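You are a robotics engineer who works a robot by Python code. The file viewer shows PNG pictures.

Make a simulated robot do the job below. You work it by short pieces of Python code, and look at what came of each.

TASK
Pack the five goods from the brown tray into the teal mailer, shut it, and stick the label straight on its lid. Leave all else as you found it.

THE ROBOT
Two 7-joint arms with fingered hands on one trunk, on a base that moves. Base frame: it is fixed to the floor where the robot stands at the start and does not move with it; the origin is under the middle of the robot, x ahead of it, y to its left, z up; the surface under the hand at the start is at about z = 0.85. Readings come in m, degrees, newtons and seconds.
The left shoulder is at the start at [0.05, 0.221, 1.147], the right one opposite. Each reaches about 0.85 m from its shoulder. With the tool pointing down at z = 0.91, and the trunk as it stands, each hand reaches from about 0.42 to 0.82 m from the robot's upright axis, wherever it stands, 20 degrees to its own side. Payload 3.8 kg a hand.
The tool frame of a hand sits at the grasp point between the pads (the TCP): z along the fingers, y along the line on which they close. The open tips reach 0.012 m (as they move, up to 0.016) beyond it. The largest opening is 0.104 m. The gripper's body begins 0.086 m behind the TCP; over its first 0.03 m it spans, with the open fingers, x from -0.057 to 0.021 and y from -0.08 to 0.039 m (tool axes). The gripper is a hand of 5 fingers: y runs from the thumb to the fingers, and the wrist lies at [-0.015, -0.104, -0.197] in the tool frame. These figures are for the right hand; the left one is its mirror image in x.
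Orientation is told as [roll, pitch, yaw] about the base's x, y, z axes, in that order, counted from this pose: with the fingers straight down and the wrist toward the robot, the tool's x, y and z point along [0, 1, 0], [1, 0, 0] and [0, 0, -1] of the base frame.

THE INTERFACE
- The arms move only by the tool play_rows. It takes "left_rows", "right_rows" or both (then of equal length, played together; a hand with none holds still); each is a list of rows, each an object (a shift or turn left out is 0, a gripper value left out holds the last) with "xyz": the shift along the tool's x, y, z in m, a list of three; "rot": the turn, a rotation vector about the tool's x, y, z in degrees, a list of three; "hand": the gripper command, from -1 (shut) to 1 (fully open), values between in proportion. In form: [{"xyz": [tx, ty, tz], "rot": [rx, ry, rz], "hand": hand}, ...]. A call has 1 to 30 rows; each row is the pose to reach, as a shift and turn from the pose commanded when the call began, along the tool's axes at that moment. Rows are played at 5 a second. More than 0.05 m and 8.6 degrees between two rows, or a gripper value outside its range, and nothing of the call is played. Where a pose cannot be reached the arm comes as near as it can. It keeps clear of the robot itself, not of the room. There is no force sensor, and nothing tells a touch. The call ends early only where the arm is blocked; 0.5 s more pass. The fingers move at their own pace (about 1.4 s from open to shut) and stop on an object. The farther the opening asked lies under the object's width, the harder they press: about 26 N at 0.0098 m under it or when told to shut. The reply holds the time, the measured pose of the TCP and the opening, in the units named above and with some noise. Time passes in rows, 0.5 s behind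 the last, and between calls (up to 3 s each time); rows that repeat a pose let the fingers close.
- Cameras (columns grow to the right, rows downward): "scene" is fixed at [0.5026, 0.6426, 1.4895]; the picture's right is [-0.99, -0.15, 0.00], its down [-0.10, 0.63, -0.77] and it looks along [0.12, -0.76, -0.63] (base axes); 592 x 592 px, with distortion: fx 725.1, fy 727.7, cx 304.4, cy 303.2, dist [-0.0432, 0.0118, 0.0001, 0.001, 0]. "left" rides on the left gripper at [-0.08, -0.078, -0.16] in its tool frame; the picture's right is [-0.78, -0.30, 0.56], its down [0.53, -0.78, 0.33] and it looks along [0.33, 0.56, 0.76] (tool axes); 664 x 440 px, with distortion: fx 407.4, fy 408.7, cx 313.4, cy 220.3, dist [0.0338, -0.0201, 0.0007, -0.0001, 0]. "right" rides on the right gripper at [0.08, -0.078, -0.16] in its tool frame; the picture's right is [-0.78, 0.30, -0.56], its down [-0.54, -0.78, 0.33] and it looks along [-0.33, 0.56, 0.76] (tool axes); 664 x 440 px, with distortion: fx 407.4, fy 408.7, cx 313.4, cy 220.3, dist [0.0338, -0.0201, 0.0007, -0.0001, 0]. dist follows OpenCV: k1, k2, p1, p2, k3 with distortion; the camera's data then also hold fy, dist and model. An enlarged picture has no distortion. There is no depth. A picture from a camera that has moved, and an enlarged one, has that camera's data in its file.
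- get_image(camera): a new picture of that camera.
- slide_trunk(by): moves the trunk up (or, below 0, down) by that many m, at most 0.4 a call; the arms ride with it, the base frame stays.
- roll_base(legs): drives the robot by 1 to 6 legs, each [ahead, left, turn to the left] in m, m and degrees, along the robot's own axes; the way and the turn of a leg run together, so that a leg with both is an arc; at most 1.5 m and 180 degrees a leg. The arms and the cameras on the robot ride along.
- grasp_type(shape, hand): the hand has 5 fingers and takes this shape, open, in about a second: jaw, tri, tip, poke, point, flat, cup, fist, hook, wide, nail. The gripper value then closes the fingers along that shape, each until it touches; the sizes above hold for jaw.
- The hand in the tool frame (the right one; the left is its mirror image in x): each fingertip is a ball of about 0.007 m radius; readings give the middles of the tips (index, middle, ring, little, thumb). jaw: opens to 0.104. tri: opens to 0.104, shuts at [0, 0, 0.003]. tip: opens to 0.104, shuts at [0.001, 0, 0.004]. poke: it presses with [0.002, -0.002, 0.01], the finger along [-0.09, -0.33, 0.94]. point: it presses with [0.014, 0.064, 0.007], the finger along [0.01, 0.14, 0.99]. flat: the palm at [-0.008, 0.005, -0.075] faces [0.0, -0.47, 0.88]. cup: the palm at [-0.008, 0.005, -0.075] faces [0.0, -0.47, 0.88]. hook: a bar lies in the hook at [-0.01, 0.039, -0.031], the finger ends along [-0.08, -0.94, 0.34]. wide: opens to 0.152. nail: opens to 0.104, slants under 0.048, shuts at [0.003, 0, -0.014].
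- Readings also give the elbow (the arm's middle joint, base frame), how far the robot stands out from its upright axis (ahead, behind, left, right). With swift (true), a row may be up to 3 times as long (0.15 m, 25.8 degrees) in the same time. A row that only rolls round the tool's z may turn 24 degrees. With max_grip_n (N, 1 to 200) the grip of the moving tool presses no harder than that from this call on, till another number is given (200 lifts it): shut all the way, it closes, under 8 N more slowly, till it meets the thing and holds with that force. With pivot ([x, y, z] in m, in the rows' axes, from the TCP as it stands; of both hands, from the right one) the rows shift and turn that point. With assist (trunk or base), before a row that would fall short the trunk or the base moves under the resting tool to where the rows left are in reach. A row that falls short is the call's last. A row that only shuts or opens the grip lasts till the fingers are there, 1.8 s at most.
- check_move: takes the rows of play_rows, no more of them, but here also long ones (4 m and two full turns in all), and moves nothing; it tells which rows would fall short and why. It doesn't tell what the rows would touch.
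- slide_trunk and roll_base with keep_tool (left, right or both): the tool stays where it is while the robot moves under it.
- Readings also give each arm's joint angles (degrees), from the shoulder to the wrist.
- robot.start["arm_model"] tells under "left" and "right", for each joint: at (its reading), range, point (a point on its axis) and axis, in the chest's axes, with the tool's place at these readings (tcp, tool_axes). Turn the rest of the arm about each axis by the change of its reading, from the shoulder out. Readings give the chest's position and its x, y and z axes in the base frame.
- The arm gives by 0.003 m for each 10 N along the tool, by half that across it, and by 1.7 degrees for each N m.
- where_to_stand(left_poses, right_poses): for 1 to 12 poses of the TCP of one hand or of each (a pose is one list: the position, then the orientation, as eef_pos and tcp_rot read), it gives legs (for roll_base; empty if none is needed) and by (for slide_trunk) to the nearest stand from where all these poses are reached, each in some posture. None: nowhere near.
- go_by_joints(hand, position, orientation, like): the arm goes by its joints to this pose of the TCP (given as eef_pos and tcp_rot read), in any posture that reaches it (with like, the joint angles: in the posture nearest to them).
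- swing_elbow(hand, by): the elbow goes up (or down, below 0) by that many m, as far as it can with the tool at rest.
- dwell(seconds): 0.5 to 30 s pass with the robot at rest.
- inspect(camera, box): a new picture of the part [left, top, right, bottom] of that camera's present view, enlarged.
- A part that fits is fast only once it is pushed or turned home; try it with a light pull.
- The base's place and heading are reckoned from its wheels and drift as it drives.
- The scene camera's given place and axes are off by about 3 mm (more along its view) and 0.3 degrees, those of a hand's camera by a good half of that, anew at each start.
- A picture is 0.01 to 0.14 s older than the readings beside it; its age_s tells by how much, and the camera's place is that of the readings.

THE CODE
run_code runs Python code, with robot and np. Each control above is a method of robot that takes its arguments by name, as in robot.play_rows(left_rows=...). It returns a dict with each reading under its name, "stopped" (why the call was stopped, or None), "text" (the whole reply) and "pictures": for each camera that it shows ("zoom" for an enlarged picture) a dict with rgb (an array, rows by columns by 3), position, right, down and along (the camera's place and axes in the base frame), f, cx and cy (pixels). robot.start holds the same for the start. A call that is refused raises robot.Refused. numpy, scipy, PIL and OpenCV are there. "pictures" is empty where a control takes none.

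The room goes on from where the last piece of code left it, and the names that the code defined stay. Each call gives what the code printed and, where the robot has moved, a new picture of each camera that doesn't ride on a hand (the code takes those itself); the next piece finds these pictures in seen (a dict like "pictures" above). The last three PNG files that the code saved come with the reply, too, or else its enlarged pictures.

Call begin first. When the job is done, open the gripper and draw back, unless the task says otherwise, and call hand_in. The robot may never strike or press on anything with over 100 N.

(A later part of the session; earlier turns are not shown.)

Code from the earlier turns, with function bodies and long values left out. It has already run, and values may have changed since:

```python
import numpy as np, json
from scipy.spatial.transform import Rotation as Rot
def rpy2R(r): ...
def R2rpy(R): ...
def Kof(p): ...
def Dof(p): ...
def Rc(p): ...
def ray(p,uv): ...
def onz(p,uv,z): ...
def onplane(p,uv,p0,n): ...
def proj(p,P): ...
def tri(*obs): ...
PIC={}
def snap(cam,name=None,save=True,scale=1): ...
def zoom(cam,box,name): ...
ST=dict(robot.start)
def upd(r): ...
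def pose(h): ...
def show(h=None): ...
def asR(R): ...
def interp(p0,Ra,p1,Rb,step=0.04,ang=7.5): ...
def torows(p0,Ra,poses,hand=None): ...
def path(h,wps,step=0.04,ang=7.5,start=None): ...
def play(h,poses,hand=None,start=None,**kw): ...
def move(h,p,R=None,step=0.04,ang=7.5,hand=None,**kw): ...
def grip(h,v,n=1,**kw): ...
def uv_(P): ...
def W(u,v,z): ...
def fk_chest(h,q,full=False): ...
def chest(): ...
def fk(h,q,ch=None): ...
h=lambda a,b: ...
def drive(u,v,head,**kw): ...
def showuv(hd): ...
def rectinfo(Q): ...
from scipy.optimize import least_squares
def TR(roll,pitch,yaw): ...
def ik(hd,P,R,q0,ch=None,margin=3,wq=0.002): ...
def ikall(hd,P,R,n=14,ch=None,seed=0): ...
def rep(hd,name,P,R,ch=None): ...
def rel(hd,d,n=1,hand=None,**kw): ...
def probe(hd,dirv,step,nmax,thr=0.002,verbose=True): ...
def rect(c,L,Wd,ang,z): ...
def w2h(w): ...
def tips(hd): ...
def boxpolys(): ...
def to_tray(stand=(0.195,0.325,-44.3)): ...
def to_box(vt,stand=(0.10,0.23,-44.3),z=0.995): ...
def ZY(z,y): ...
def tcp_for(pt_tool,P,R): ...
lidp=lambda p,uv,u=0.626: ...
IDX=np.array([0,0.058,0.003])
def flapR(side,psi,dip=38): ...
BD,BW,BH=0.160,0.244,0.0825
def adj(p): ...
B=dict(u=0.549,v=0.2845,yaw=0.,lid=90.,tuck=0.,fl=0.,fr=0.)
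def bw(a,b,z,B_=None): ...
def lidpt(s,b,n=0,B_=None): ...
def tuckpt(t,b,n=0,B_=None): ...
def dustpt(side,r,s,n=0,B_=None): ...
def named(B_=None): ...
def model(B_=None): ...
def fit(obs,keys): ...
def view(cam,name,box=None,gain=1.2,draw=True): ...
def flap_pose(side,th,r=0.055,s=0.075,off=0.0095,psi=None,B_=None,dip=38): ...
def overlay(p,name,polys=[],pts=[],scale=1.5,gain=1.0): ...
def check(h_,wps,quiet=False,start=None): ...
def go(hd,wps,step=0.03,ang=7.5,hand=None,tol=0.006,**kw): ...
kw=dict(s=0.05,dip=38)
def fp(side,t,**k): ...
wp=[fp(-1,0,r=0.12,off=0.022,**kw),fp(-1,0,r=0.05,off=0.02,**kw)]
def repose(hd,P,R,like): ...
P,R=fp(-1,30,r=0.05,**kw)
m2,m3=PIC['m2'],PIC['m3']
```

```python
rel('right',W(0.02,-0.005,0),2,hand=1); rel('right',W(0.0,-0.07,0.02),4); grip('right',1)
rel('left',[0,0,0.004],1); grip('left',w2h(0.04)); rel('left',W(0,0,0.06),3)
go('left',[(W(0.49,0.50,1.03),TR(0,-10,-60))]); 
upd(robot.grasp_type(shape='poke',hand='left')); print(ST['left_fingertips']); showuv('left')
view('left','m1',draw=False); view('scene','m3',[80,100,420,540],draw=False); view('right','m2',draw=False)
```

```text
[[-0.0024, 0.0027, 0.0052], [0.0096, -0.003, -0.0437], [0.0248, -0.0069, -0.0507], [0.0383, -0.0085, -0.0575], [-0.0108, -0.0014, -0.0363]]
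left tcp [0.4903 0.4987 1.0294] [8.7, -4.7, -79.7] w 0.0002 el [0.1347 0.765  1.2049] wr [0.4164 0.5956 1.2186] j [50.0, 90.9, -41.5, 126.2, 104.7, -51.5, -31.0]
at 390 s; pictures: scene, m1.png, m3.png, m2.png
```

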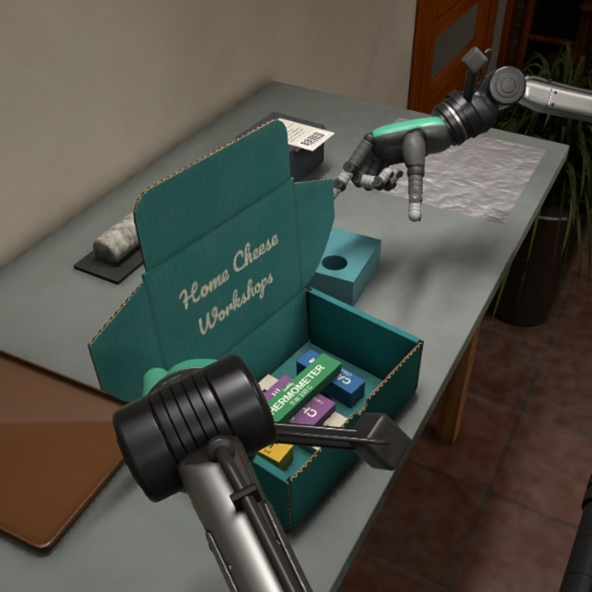

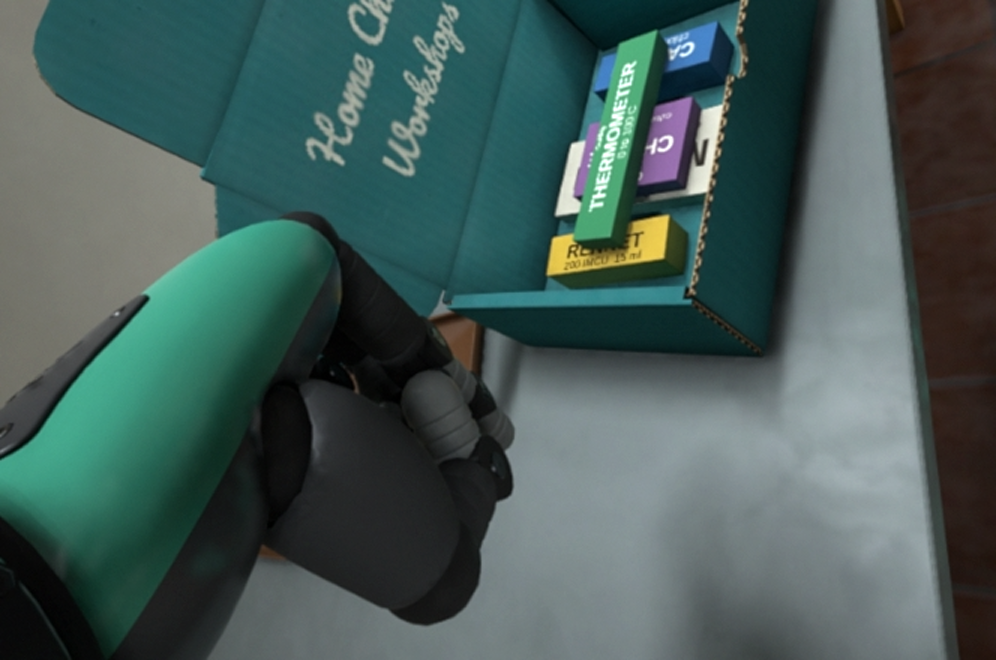

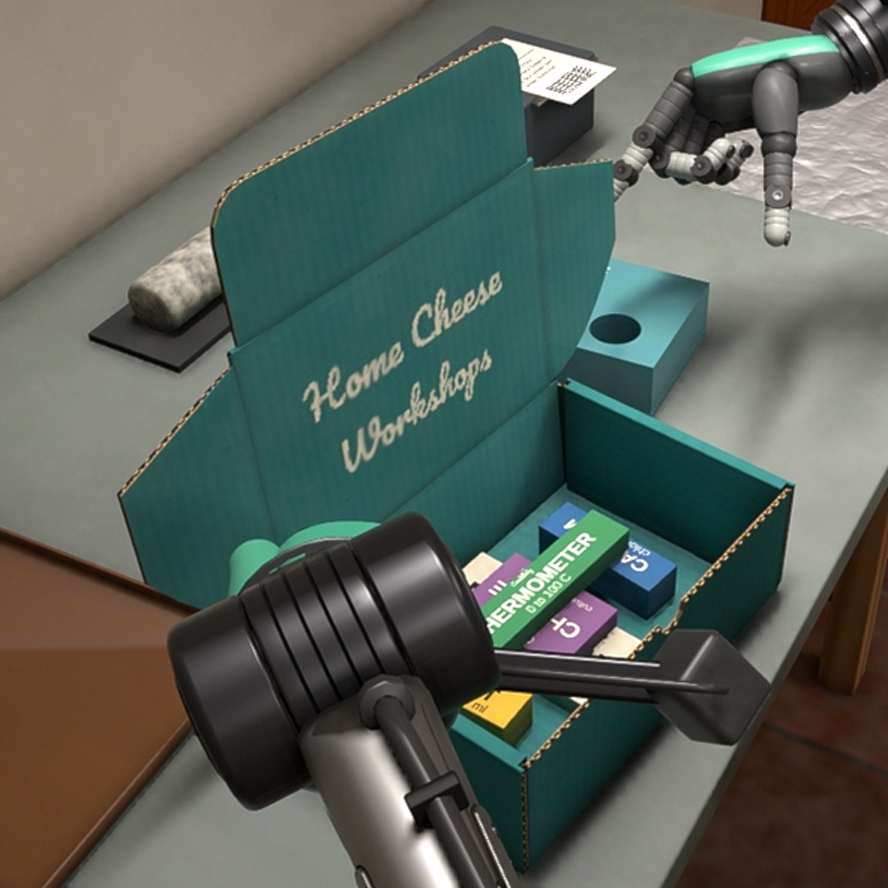

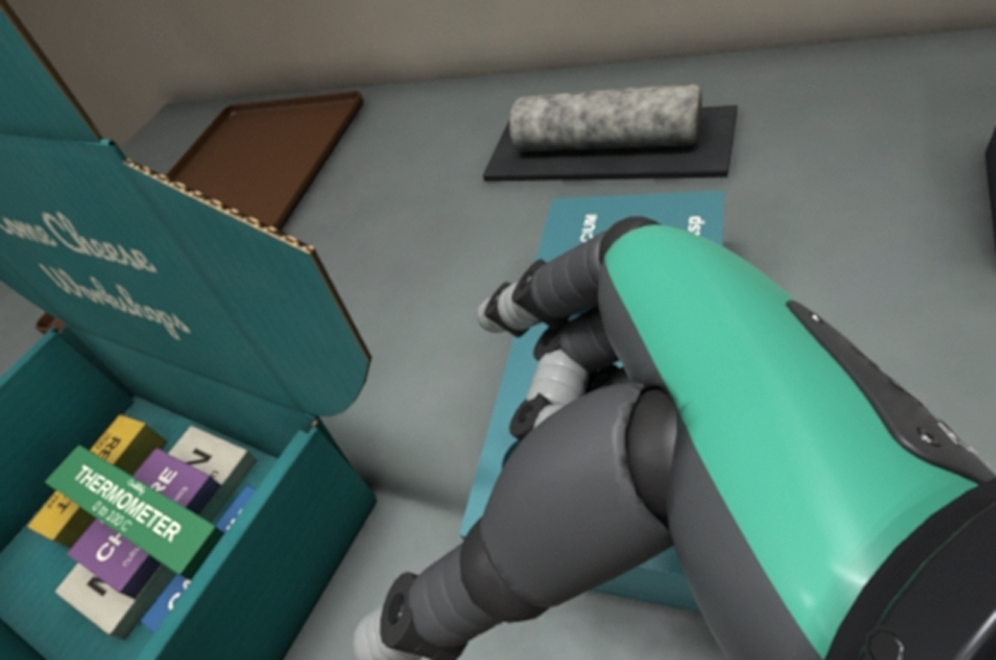

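```python
m1,m2,m3=PIC['m1'],PIC['m2'],PIC['m3']
fit([(m3,'FLb',h(526,871)),(m3,'FLt',h(524,768)),(m3,'FRt',h(794,486)),(m3,'BRt',h(569,379)),(m2,'BRt',h(318,427)),(m2,'BRb',h(375,497)),(m1,'FLb',h(762,355)),(m1,'FLt',h(692,303)),(m1,'BLt',h(450,307)),
 (m3,'lidL',h(228,353)),(m3,'lidR',h(531,159)),(m3,'d1L',h(118,495)),(m3,'d1R',h(612,161)),(m2,'d1R',h(311,249)),(m2,'d2R',h(371,358)),(m2,'lidR',h(111,141)),(m3,'t1L',h(212,228)),(m1,'lidL',h(201,178))],['u','v','yaw','lid','fr','fl'])
print(ST['right_fingertips'])
POKE=np.array([0,0.002,0.005])
def Rz(a): return Rot.from_euler('z',a,degrees=True).as_matrix()
def braceR(side,yaw=25,dip=30):
    "side +1: left hand (points forward-right)"
    a=np.radians(-side*yaw+B['yaw']); d=np.radians(dip)
    return ZY((np.cos(a)*np.cos(d),np.sin(a)*np.cos(d),-np.sin(d)),(0,0,1))
def brace(side,b,s,n=0.009,**k):
    R=braceR(side,**k); return tcp_for(POKE,lidpt(s,b,n),R),R
bw_=[brace(1,0.03,0.10,0.09),brace(1,-0.075,0.085,0.04),brace(1,-0.075,0.085,0.009)]
print([uv_(w[0]) for w in bw_]); check('left',bw_)
for q in ikall('left',*bw_[-1],n=10): print(np.round(q),uv_(fk('left',q)[2][3]),uv_(fk('left',q)[2][5]))
```

```text
{'u': 0.531, 'v': 0.2838, 'yaw': -8.9375, 'lid': 97.0131, 'tuck': 0.0497, 'fl': -4.6271, 'fr': -2.1387} res mm [0.8 0.9 1.6 2.6 1.9 4.4 1.  1.3 1.6 2.5 1.1 2.5 4.  1.7 3.6 4.4 3.6 2.7]
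[[0.0, 0.0541, 0.0043], [-0.0092, -0.0048, -0.0465], [-0.0253, -0.0075, -0.0554], [-0.0364, -0.0077, -0.061], [0.0002, -0.0589, 0.0019]]
[array([0.5321, 0.3163, 1.043 ]), array([0.563 , 0.2051, 1.022 ]), array([0.5934, 0.2003, 1.0182])]
every row is in reach
[ 17.  19. -37. 116. -12. -18.  33.] [0.1855 0.5499 0.9274] [0.4167 0.3374 1.0263]
[ -0. -16. -15. 116.  43. -31. -53.] [0.1093 0.3848 0.9183] [0.4167 0.3373 1.0264]
[ 40.  37. -62. 116. -43. -31.  87.] [0.2602 0.6261 1.0027] [0.4167 0.3374 1.0264]
[  -1.  -18.  -14.  116. -136.   33.  123.] [0.1062 0.3721 0.9226] [0.4168 0.3374 1.0264]
at 392 s; pictures: scene
```

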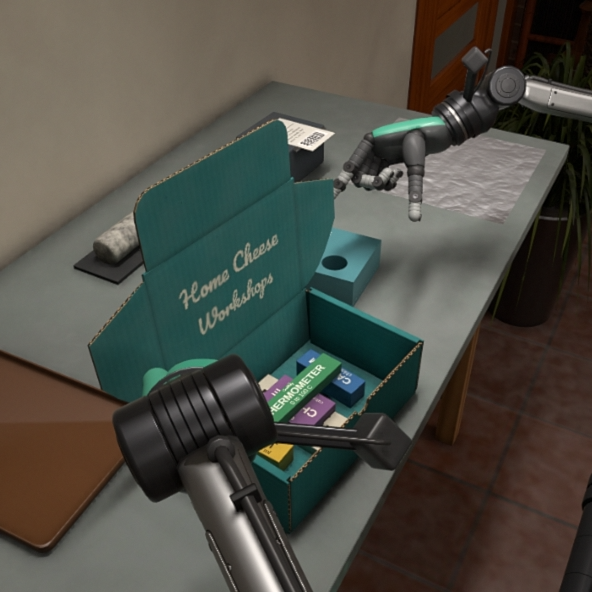

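```python
B.update(lid=98,fl=0,fr=0)
bw_=[brace(1,0.03,0.10,0.09),brace(1,-0.075,0.08,0.04),brace(1,-0.075,0.08,0.007)]
go('left',bw_[:2]); showuv('left'); go('left',bw_[2:],step=0.008); showuv('left')
kw=dict(s=0.07,dip=38)
wp=[fp(-1,0,r=0.12,off=0.026,**kw),fp(-1,0,r=0.052,off=0.024,**kw)]
go('right',wp[:1],step=0.03); go('right',wp[1:],step=0.015); showuv('right')
view('left','m1'); view('right','m2')
```

```text
left tcp [0.5634 0.2051 1.0191] [-0.1, -60.3, -53.4] w 0.0002 el [0.2294 0.6279 0.9823] wr [0.3864 0.3433 1.0285] j [31.8, 37.8, -57.2, 122.3, -42.0, -31.0, 80.3]
left tcp [0.5967 0.2008 1.0134] [0.0, -60.2, -53.6] w 0.0002 el [0.2469 0.6148 0.9856] wr [0.4204 0.3376 1.0204] j [34.9, 34.5, -57.1, 114.9, -42.6, -27.5, 82.5]
right tcp [0.5562 0.1035 0.9988] [52.0, 0.0, -20.6] w 0.0992 el [ 0.1637 -0.2208  1.0566] wr [ 0.4488 -0.0588  1.11  ] j [18.7, 60.5, -18.1, 119.3, 77.4, -42.2, 49.1]
at 402 s; pictures: scene, m1.png, m2.png
```

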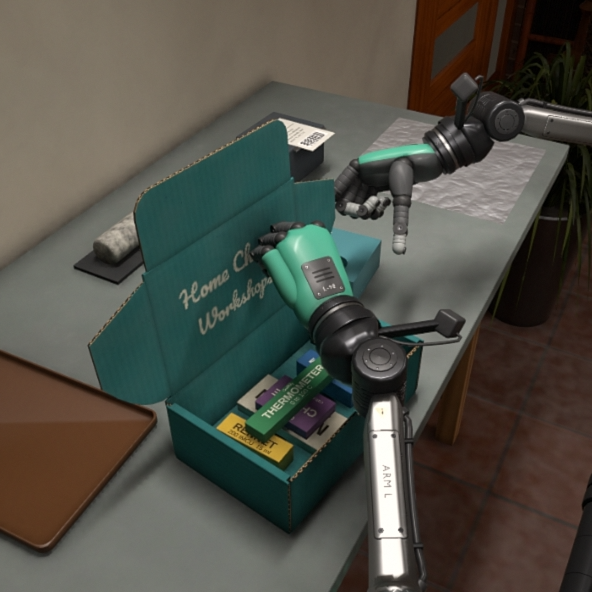

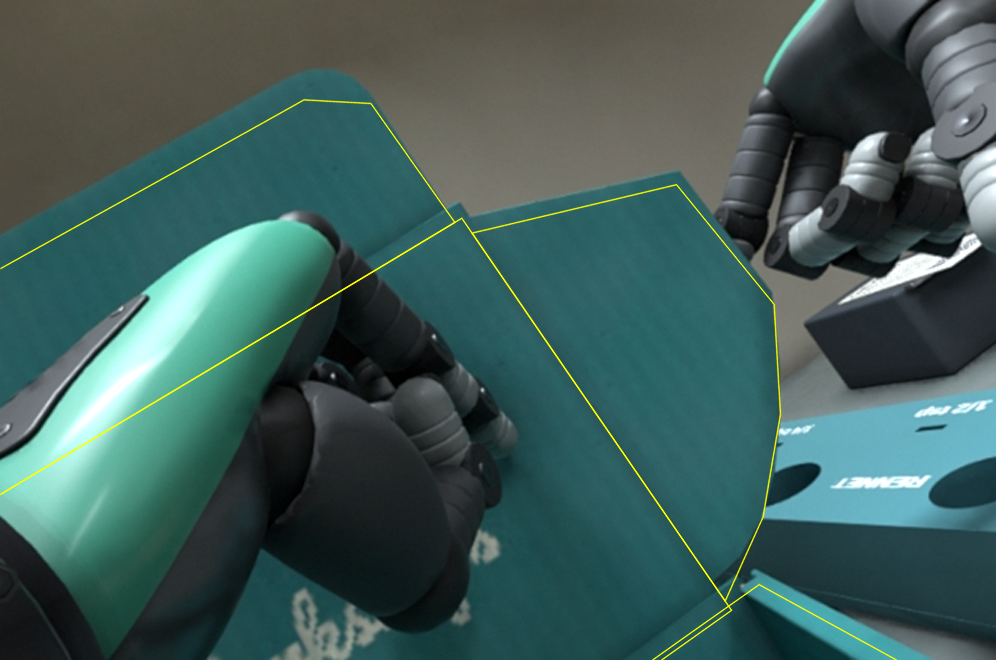

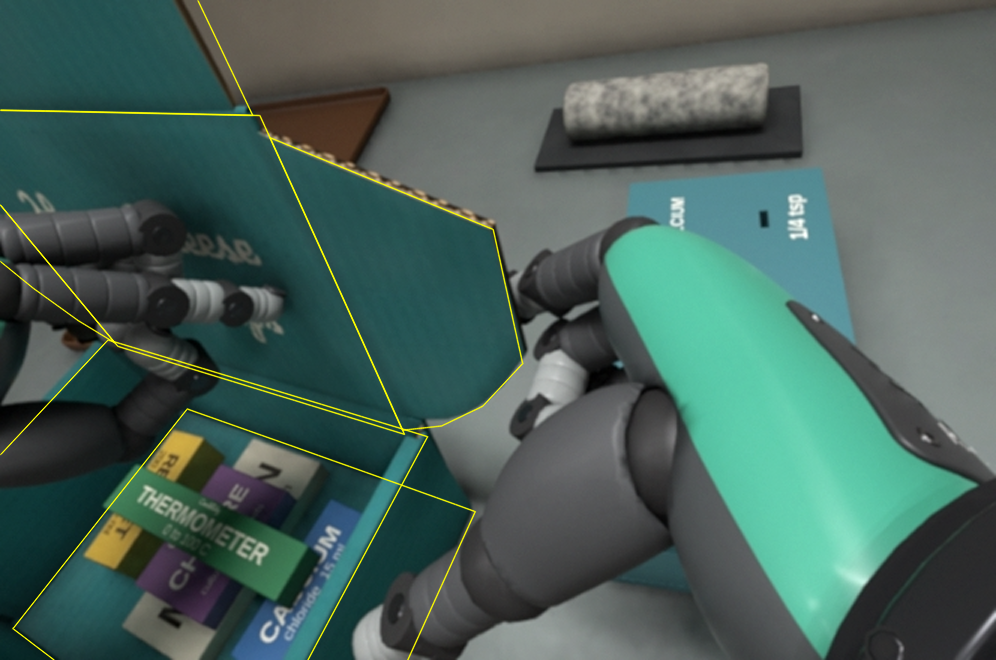

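```python
go('left',[brace(1,-0.085,0.08,0.014),brace(1,-0.094,0.08,0.006)],step=0.008); showuv('left')
go('right',[fp(-1,0,r=0.052,off=0.016,**kw)]+[fp(-1,t,r=0.052,off=0.013,**kw) for t in range(0,46,5)]); print(uv_(tips('right')[0]),ST['right_fingertips'][0],ST['left_fingertips'][0])
B['fr']=45
view('left','m1'); view('right','m2')
```

```text
left tcp [0.5951 0.18   1.0124] [0.4, -59.8, -53.9] w 0.0002 el [0.2554 0.6009 0.9849] wr [0.418  0.3177 1.0216] j [36.2, 31.4, -59.0, 113.7, -41.4, -29.5, 79.8]
[0.5638 0.1181 1.0055] [-0.0002, 0.0567, 0.0026] [-0.0013, 0.0001, 0.0037]
at 407 s; pictures: scene, m1.png, m2.png
```

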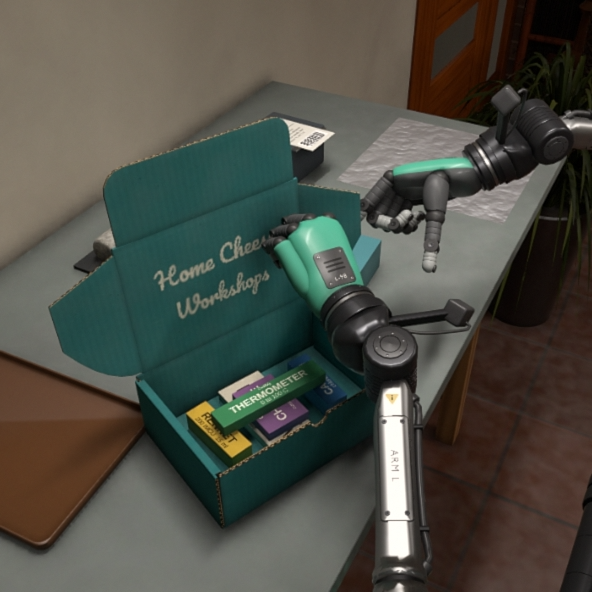

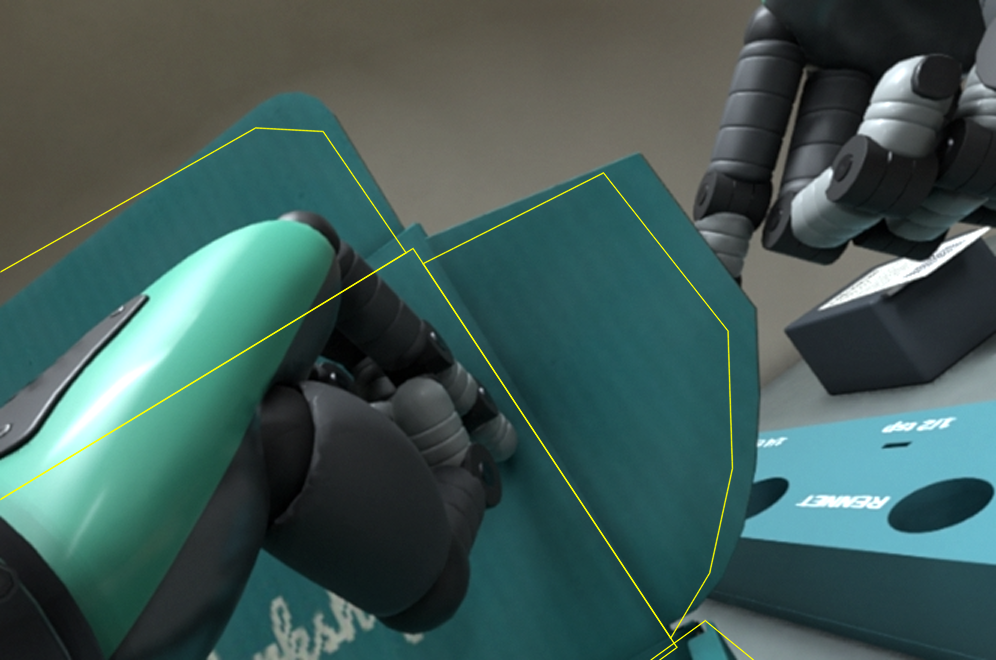

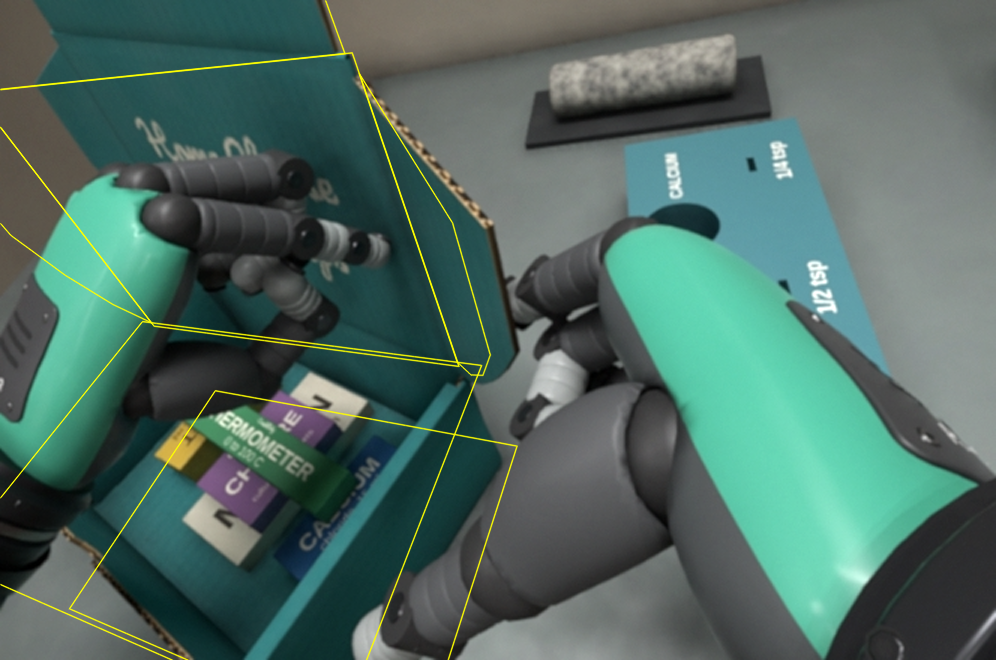

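```python
rel('right',W(0.025,-0.02,0),3); rel('right',W(0.0,-0.07,0.02),4)
rel('left',W(-0.05,0.03,0.01),3)
go('left',[(W(0.50,0.40,1.06),TR(0,-30,-45)),(W(0.50,0.53,1.05),TR(0,-10,-60))]); showuv('left')
view('left','m1',draw=False); view('scene','m3',[40,100,430,540],draw=False); view('right','m2',draw=False)
```

```text
left hand would fall short: row 5, 6, 7 (row 5: joint 4 at its end (1 is at the shoulder); short by 0.01 m and 2.0 degrees; another posture of the arm reaches the last pose; with assist the robot looks for a place from which the rows are in reach)
Traceback (most recent call last):
  File "code71", line 4, in <module>
    go('left',[(W(0.50,0.40,1.06),TR(0,-30,-45)),(W(0.50,0.53,1.05),TR(0,-10,-60))]); showuv('left')
    ~~^^^^^^^^^^^^^^^^^^^^^^^^^^^^^^^^^^^^^^^^^^^^^^^^^^^^^^^^^^^^^^^^^^^^^^^^^^^^^^
  File "code62", line 12, in go
    if not check(hd,[ps[i] for i in idx],quiet=True): raise RuntimeError('not in reach')
                                                      ^^^^^^^^^^^^^^^^^^^^^^^^^^^^^^^^^^
RuntimeError: not in reach
at 410 s; pictures: scene
```

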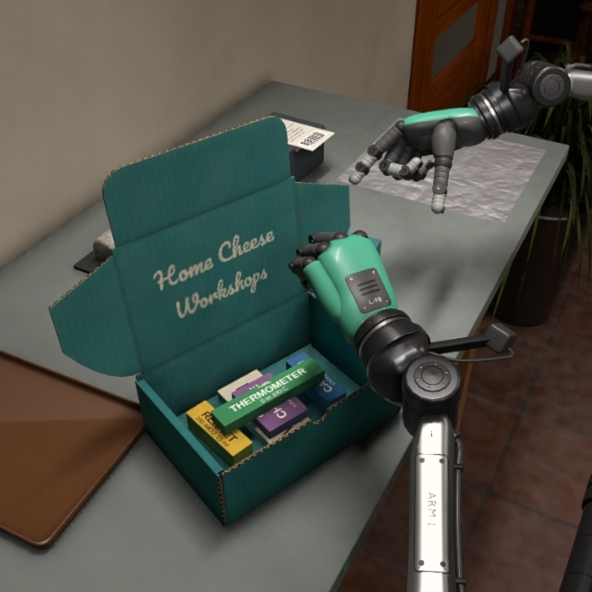

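```python
go('left',[(W(0.54,0.28,1.04),TR(0,-25,-50)),(W(0.54,0.42,1.04),TR(0,-8,-70)),(W(0.53,0.54,1.05),TR(0,-5,-70))]); showuv('left')
view('left','m1',draw=False); view('scene','m3',[40,100,430,540],draw=False); view('right','m2',draw=False)
```

```text
left tcp [0.5274 0.5394 1.0495] [4.5, -1.9, -89.1] w 0.0002 el [0.1829 0.7535 1.191 ] wr [0.4883 0.6429 1.2437] j [78.7, 80.3, -64.9, 106.1, 114.8, -68.9, -48.4]
at 418 s; pictures: scene, m1.png, m3.png, m2.png
```

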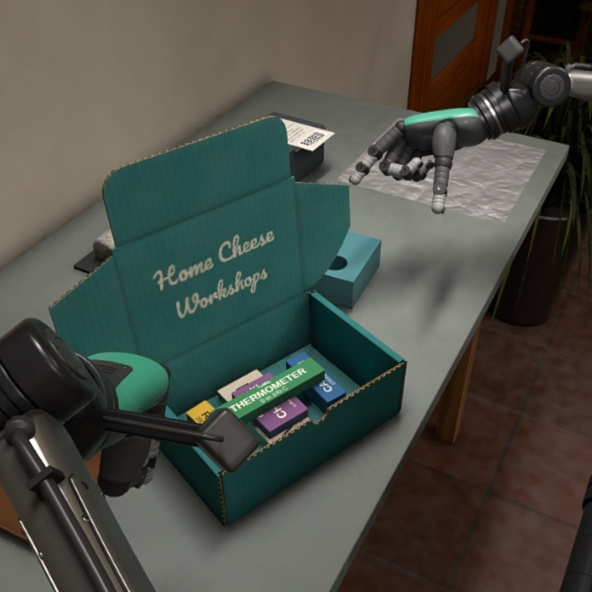

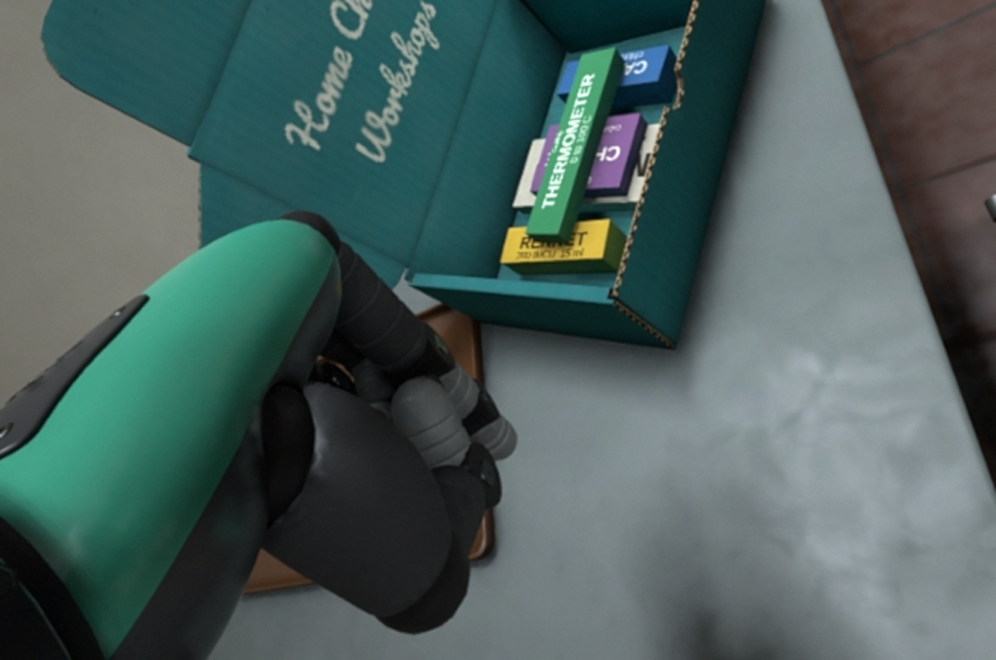

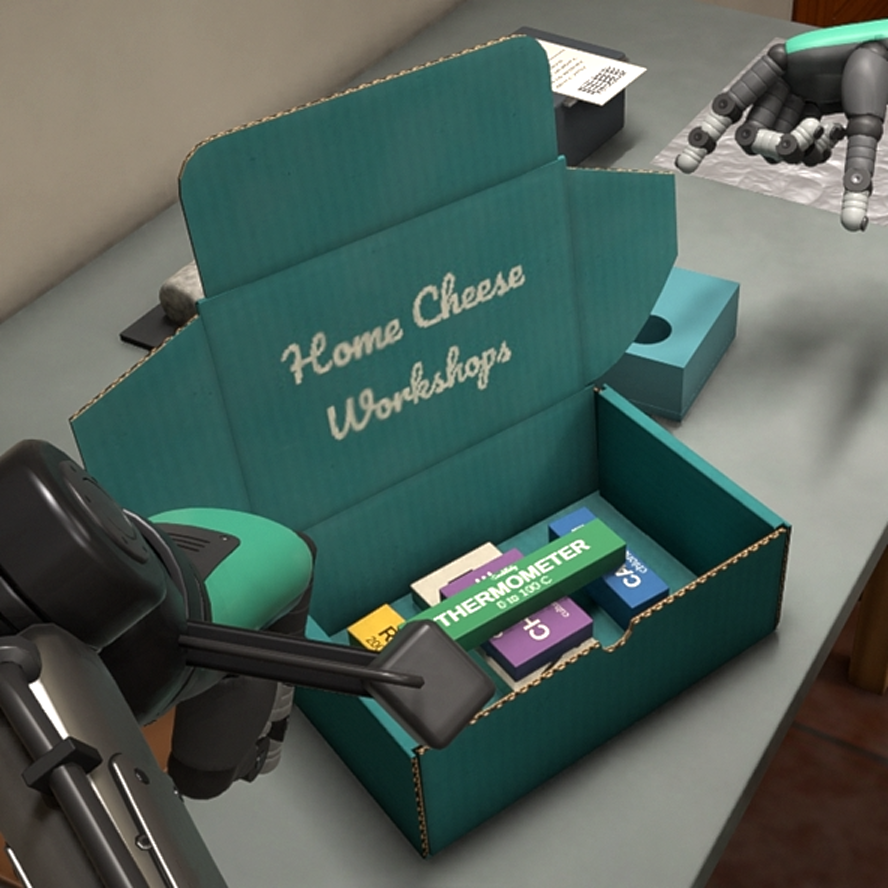

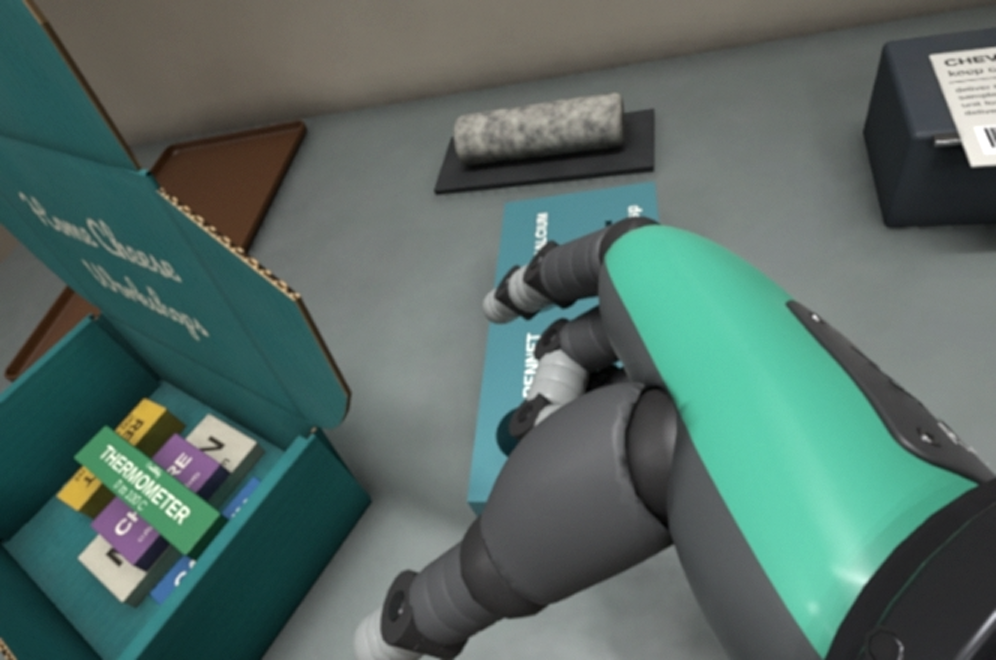

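```python
m1,m2,m3=PIC['m1'],PIC['m2'],PIC['m3']
B.update(LL=0.157,ha=0.079,hb=0.109,s1=0.124,s2=0.07,DL=0.073,lb=0.111,TL=0.078)
def lidpt(s,b,n=0,B_=None):
    B_=B_ or B; L=np.radians(B_['lid'])
    return bw(B_['ha']-s*np.cos(L)-n*np.sin(L),b,0.932+s*np.sin(L)-n*np.cos(L),B_)
def tuckpt(t,b,n=0,B_=None):
    B_=B_ or B; T=np.radians(B_['tuck']); return lidpt(B_['LL']+t*np.cos(T)-n*np.sin(T),b,t*np.sin(T)+n*np.cos(T),B_)
def dustpt(side,r,s,n=0,B_=None):
    B_=B_ or B; T=np.radians(B_['fl' if side>0 else 'fr']); return lidpt(s,side*(B_['hb']+r*np.cos(T)-n*np.sin(T)),r*np.sin(T)+n*np.cos(T),B_)
def named(B_=None):
    B_=B_ or B; d={}
    for n,(a,b) in dict(FL=(-1,1),FR=(-1,-1),BL=(1,1),BR=(1,-1)).items():
        d[n+'b']=bw(a*BD/2,b*BW/2,0.85,B_); d[n+'t']=bw(a*BD/2,b*BW/2,0.85+BH,B_)
    for n,sd in dict(L=1,R=-1).items():
        d['lid'+n]=lidpt(B_['LL'],sd*B_['lb'],0,B_); d['d1'+n]=dustpt(sd,B_['DL'],B_['s1'],0,B_); d['d2'+n]=dustpt(sd,B_['DL'],B_['s2'],0,B_); d['d0'+n]=dustpt(sd,0,0.15,0,B_)
        d['t1'+n]=tuckpt(B_['TL']-0.017,sd*0.105,0,B_); d['t2'+n]=tuckpt(B_['TL'],sd*0.087,0,B_)
    return d
def model(B_=None):
    B_=B_ or B; d=named(B_); LL=B_['LL']; TL=B_['TL']; hb=B_['hb']
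    P=[[d[k] for k in ['FLt','FRt','BRt','BLt']],[d[k] for k in ['FLb','FRb','BRb','BLb']],[lidpt(0,hb,0,B_),lidpt(LL,hb,0,B_),lidpt(LL,-hb,0,B_),lidpt(0,-hb,0,B_)],
       [tuckpt(t,b,0,B_) for t,b in [(0,0.107),(TL-0.017,0.105),(TL,0.087),(TL,-0.087),(TL-0.017,-0.105),(0,-0.107)]]]
    for sd in (1,-1): P.append([dustpt(sd,r,s,0,B_) for r,s in [(0,0.003),(0.025,0.014),(0.05,0.036),(B_['DL'],B_['s2']),(B_['DL'],B_['s1']),(0,0.15)]])
    return P
def fit(obs,keys):
    def res(x):
        B_=dict(B); B_.update(zip(keys,x)); d=named(B_); out=[]
        for p,n,uv in obs:
            o,r=ray(adj(p),uv); e=d[n]-o; out+=list((e-r*(e@r))*1000)
        return out
    s=least_squares(res,[B[k] for k in keys],x_scale=[1 if k in('yaw','lid','fl','fr','tuck') else 0.001 for k in keys]); B.update(zip(keys,[float(x) for x in s.x]))
    print({k:round(B[k],4) for k in dict.fromkeys(['u','v','yaw','lid','fl','fr','tuck']+keys)},'res mm',np.round(np.linalg.norm(np.reshape(s.fun,(-1,3)),axis=1),1))
B.update(fl=0,fr=0,tuck=0,yaw=-25)
fit([(m3,'FLb',h(426,859)),(m3,'FLt',h(417,752)),(m3,'FRt',h(791,526)),(m3,'FRb',h(777,630)),(m3,'BRt',h(606,385)),(m2,'BRt',h(319,428)),(m2,'BRb',h(371,500)),(m1,'FLb',h(675,349)),(m1,'FLt',h(614,303)),(m1,'BLt',h(410,284)),
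 (m3,'lidL',h(198,301)),(m3,'lidR',h(564,157)),(m3,'d1L',h(70,420)),(m3,'d1R',h(675,174)),(m3,'d2R',h(677,261)),(m2,'d1R',h(299,296)),(m2,'d2R',h(350,394)),(m2,'lidR',h(147,171)),(m3,'t1L',h(179,178)),(m1,'lidL',h(189,156)),(m3,'t2L',h(207,141)),(m3,'t2R',h(521,35))],['u','v','yaw','lid','fr','LL','ha','s1','s2','DL','lb','TL'])
overlay(adj(m3),'m3',model())
```

```text
{'u': 0.5582, 'v': 0.2979, 'yaw': -22.6826, 'lid': 95.3161, 'fl': 0, 'fr': 6.5796, 'tuck': 0, 'LL': 0.1559, 'ha': 0.088, 's1': 0.123, 's2': 0.0664, 'DL': 0.0755, 'lb': 0.1111, 'TL': 0.0776} res mm [1.9 2.1 2.1 1.3 2.7 4.3 2.5 1.3 1.3 0.8 0.8 0.8 1.  1.4 2.6 1.8 2.9 0.7 3.1 0.8 2.7 2.8]
at 418 s; pictures: m3.png
```

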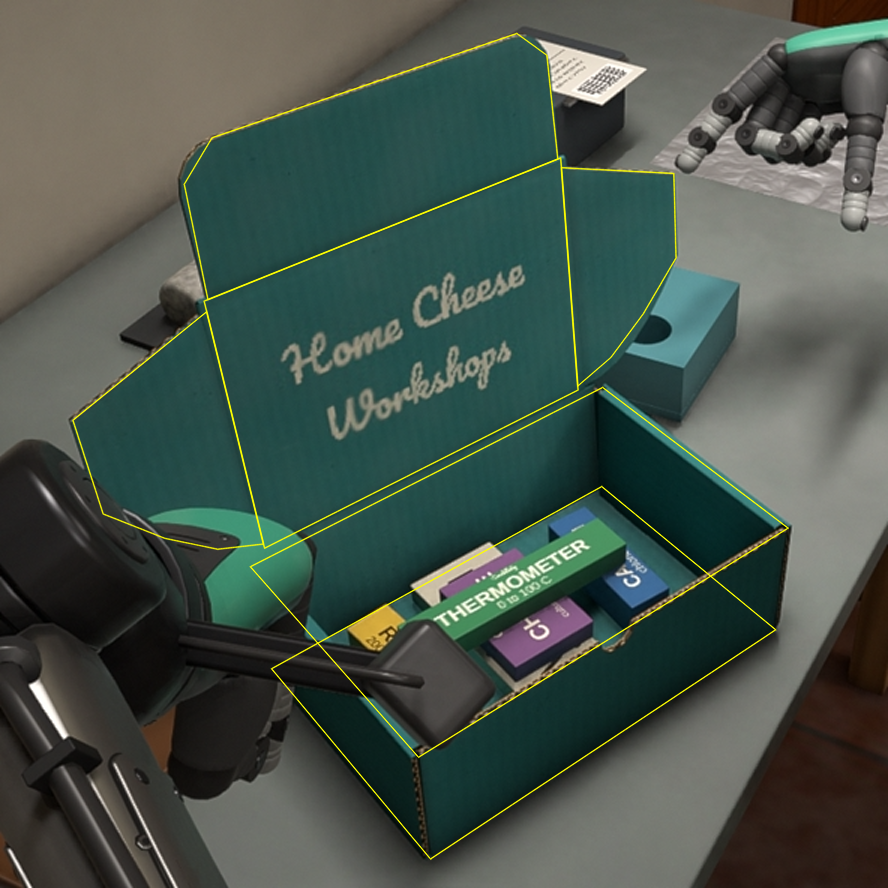

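```python
B['ha']=0.080
fit([(m3,'lidL',h(198,301)),(m3,'lidR',h(564,157)),(m3,'d1L',h(70,420)),(m3,'d1R',h(675,174)),(m3,'d2R',h(677,261)),(m2,'d1R',h(299,296)),(m2,'d2R',h(350,394)),(m2,'lidR',h(147,171)),(m3,'t1L',h(179,178)),(m1,'lidL',h(189,156)),(m3,'t2L',h(207,141)),(m3,'t2R',h(521,35))],['lid','fr','fl','tuck','LL','DL'])
def rows2(pl,pr,hl=None,hr=None):
    return dict(left_rows=torows(*pose('left'),pl,hl),right_rows=torows(*pose('right'),pr,hr))
def check2(pl,pr):
    idx=np.unique(np.linspace(0,len(pl)-1,min(len(pl),30)).round().astype(int))
    r=robot.check_move(**rows2([pl[i] for i in idx],[pr[i] for i in idx])); t=r['text']; ok=t.startswith('every row')
    if not ok: print('\n'.join(l for l in t.split('\n') if 'fingertips' not in l))
    return ok
def go2(pl,pr,hl=None,hr=None,chk=True,**kw):
    assert len(pl)==len(pr)
    if chk and not check2(pl,pr): raise RuntimeError('not in reach')
    sl,sr=pose('left'),pose('right')
    for i in range(0,len(pl),30):
        r=upd(robot.play_rows(left_rows=torows(*sl,pl[i:i+30],hl),right_rows=torows(*sr,pr[i:i+30],hr),**kw))
        if r.get('stopped'): raise RuntimeError('stopped')
        sl,sr=pl[i:i+30][-1][:2],pr[i:i+30][-1][:2]
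    print('err L',uv_(pose('left')[0]-pl[-1][0]),'R',uv_(pose('right')[0]-pr[-1][0])); return r
def lin(hd,tgt,n,start=None):
    p0,Ra=start or pose(hd); p1,Rb=tgt[0],asR(tgt[1]); rv=Rot.from_matrix(Ra.T@Rb).as_rotvec()
    return [(p0+(p1-p0)*i/n,Ra@Rot.from_rotvec(rv*i/n).as_matrix()) for i in range(1,n+1)]
def wall(side,z,B_=None,a=-0.025,db=0): 
    B_=B_ or B; return bw(a,side*(0.118+db),z,B_),TR(0,0,-side*90+B_['yaw'])
for hd in ('left','right'):
    upd(robot.grasp_type(shape='tri',hand=hd)); grip(hd,w2h(0.04))
go('left',[wall(1,1.0,a=-0.04,db=0.04),wall(1,0.96)],step=0.025); showuv('left')
go('right',[wall(-1,1.02,a=-0.06,db=0.08),wall(-1,0.99,a=-0.04,db=0.02),wall(-1,0.96)],step=0.025); showuv('right')
view('left','m1'); view('right','m2')
```

```text
{'u': 0.5582, 'v': 0.2979, 'yaw': -22.6826, 'lid': 98.1147, 'fl': -3.4005, 'fr': 3.8617, 'tuck': 2.8435, 'LL': 0.157, 'DL': 0.0751} res mm [0.9 0.7 1.  2.3 1.4 0.9 3.8 0.6 3.2 0.8 2.8 2.6]
left tcp [0.5814 0.4159 0.9576] [-0.2, 0.1, -132.2] w 0.0406 el [0.3367 0.6451 1.1422] wr [0.6359 0.5065 1.1561] j [78.7, 41.5, -71.2, 73.3, 112.7, -89.1, -82.1]
right tcp [0.4881 0.1969 0.9594] [-0.2, -0.1, 48.0] w 0.0418 el [ 0.2734 -0.1524  1.0449] wr [0.4604 0.0957 1.1579] j [47.6, 42.0, -44.8, 119.4, 69.2, -75.9, -9.1]
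at 432 s; pictures: scene, m1.png, m2.png
```

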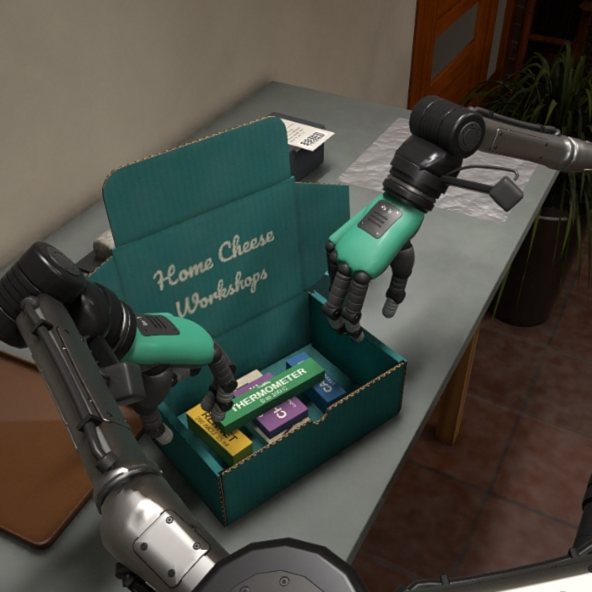

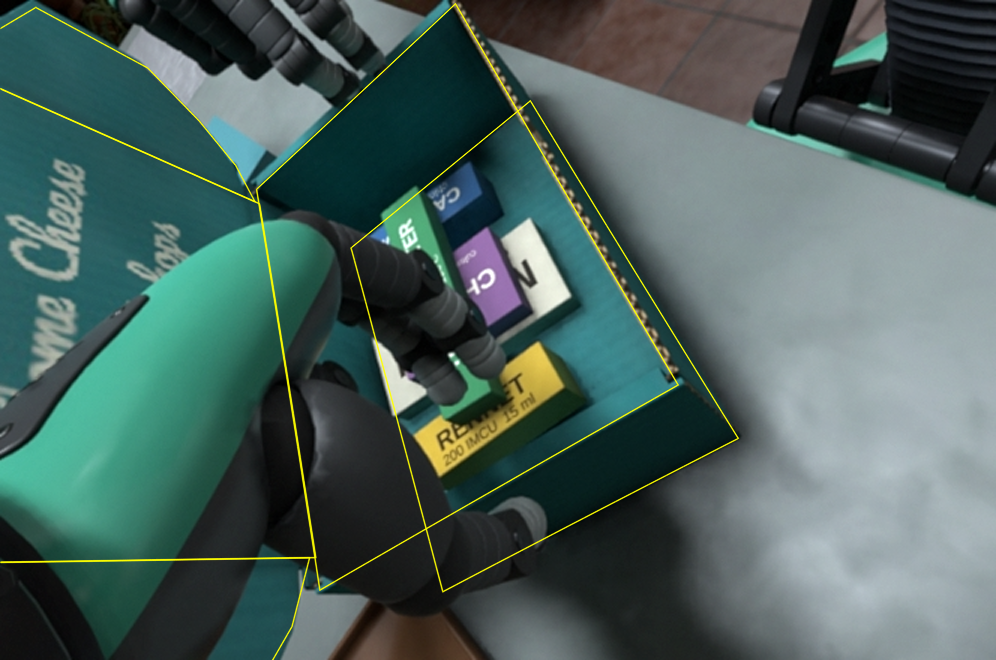

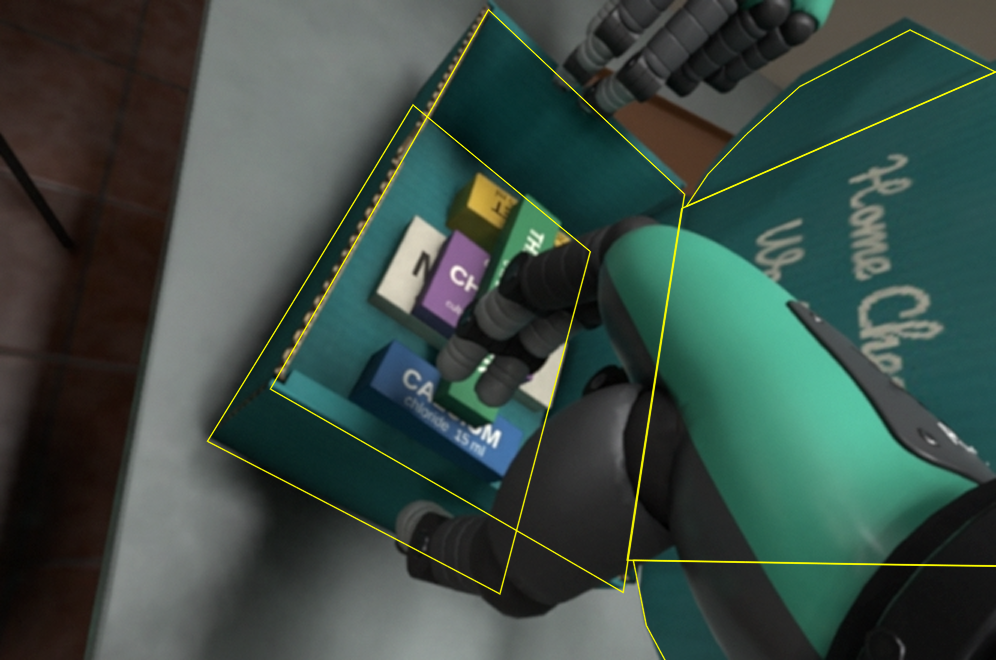

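```python
go2(lin('left',wall(1,0.921),4),lin('right',wall(-1,0.921),4))
upd(robot.play_rows(left_rows=[{'hand':-1.0}]*2,right_rows=[{'hand':-1.0}]*2,max_grip_n=10))
print(ST['left_fingertips'],ST['right_fingertips'])
pl=[];pr=[]; B0=dict(B); N=24
for i in range(1,N+1):
    Bi=dict(B0); f=i/N
    Bi.update(u=B0['u']+(0.549-B0['u'])*f,v=B0['v']+(0.285-B0['v'])*f,yaw=B0['yaw']*(1-f))
    pl.append(wall(1,0.9215,Bi)); pr.append(wall(-1,0.9215,Bi))
go2(pl,pr); B.update(u=0.549,v=0.285,yaw=0.)
upd(robot.play_rows(left_rows=[{'hand':w2h(0.04)}],right_rows=[{'hand':w2h(0.04)}]))
go2(lin('left',wall(1,0.97),3),lin('right',wall(-1,0.97),3))
view('left','m1'); view('right','m2')
```

```text
err L [-0.0003  0.      0.0014] R [0.0003 0.0003 0.001 ]
[[-0.0095, 0.0059, 0.0034], [0.0083, 0.0071, 0.0032], [0.0248, -0.0079, -0.0598], [0.0359, -0.008, -0.0659], [-0.0001, -0.014, 0.003]] [[0.0075, 0.0084, 0.0028], [-0.0089, 0.0082, 0.0037], [-0.024, -0.0074, -0.0575], [-0.0356, -0.0072, -0.0634], [0.0003, -0.013, 0.0028]]
err L [0.0015 0.0001 0.0001] R [-0.0002  0.0011  0.001 ]
err L [-0.0016 -0.0003  0.0007] R [ 0.0001 -0.0006 -0.0014]
at 444 s; pictures: scene, m1.png, m2.png
```

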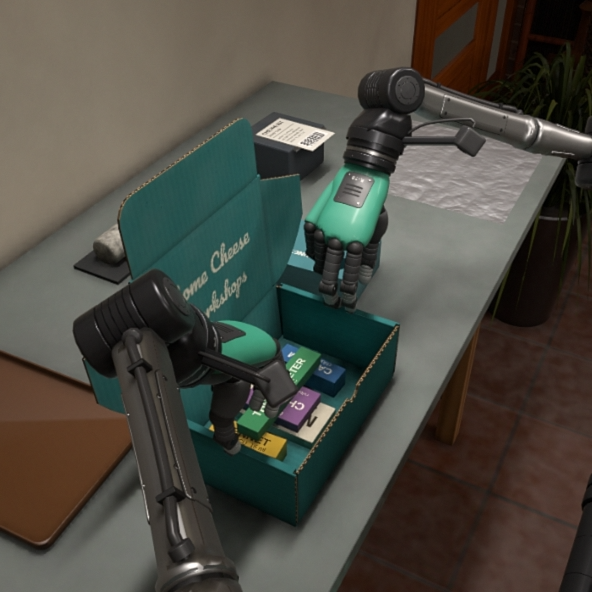

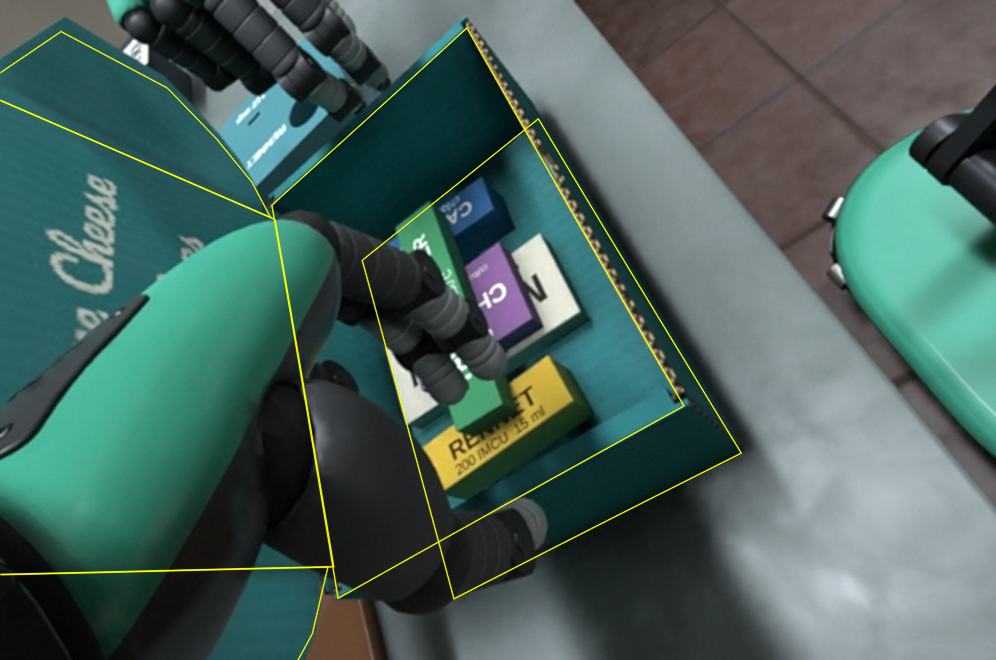

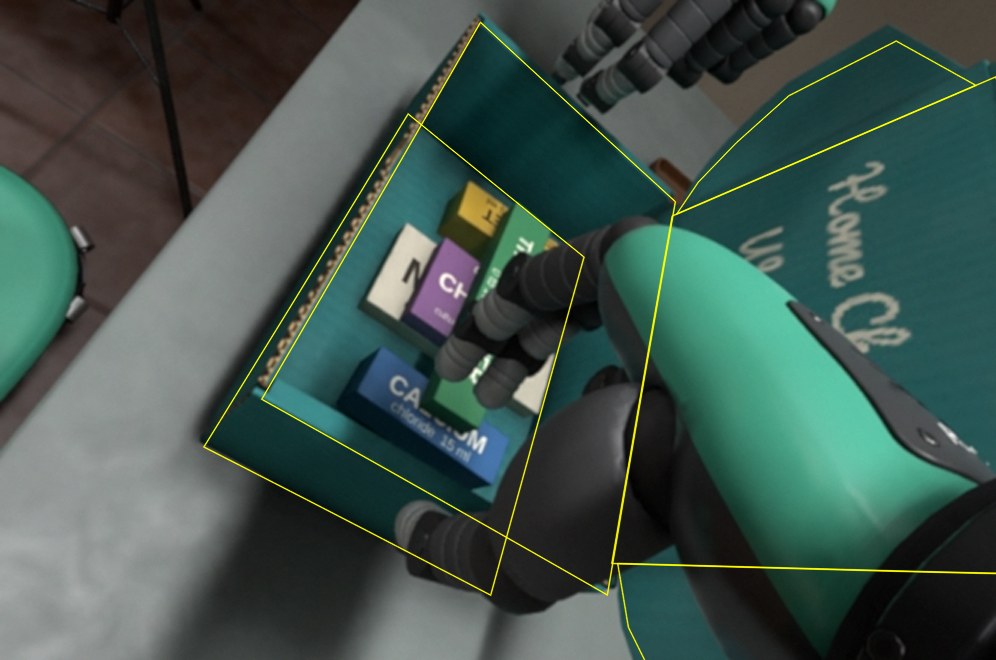

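```python
go2(lin('left',(W(0.52,0.54,1.04),TR(0,-5,-70)),5),lin('right',(W(0.52,0.03,1.04),TR(0,-5,70)),5))
drive(-0.02,0.24,-19.5,keep_tool='both'); showuv('left'); showuv('right')
for shp in ['cup','flat']:
    upd(robot.grasp_type(shape=shp,hand='right')); grip('right',1)
    print(shp,np.round(np.array(ST['right_fingertips'])*1000).astype(int).tolist())
    zoom('scene',[280,40,520,280],'sh_'+shp)
upd(robot.grasp_type(shape='flat',hand='left')); grip('left',1); print(np.round(np.array(ST['left_fingertips'])*1000).astype(int).tolist())
view('left','m1')
```

```text
err L [-0.0009  0.0001  0.0012] R [0.0001 0.0003 0.0011]
base uv [-0.0195  0.2397  0.    ] -19.5
left tcp [0.5191 0.54   1.0412] [4.3, -1.6, -89.5] w 0.0397 el [0.1666 0.7097 1.1745] wr [0.4804 0.6426 1.2367] j [81.5, 64.7, -65.5, 84.0, 111.2, -74.5, -54.9]
right tcp [0.5198 0.0286 1.0408] [-4.3, -1.9, 51.0] w 0.0396 el [ 0.2034 -0.1817  1.0977] wr [ 0.4817 -0.0751  1.2368] j [61.0, 46.6, -34.7, 90.7, 87.9, -84.9, -40.8]
cup [[19, 99, -29], [-10, 110, -24], [-38, 101, -27], [-64, 76, -39], [55, 40, -34]]
flat [[13, 98, -26], [-11, 106, -19], [-33, 99, -24], [-55, 75, -36], [40, 56, -46]]
[[-11, 96, -24], [11, 106, -18], [32, 98, -24], [55, 75, -36], [-42, 56, -47]]
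at 452 s; pictures: scene, sh_cup.png, sh_flat.png, m1.png
```

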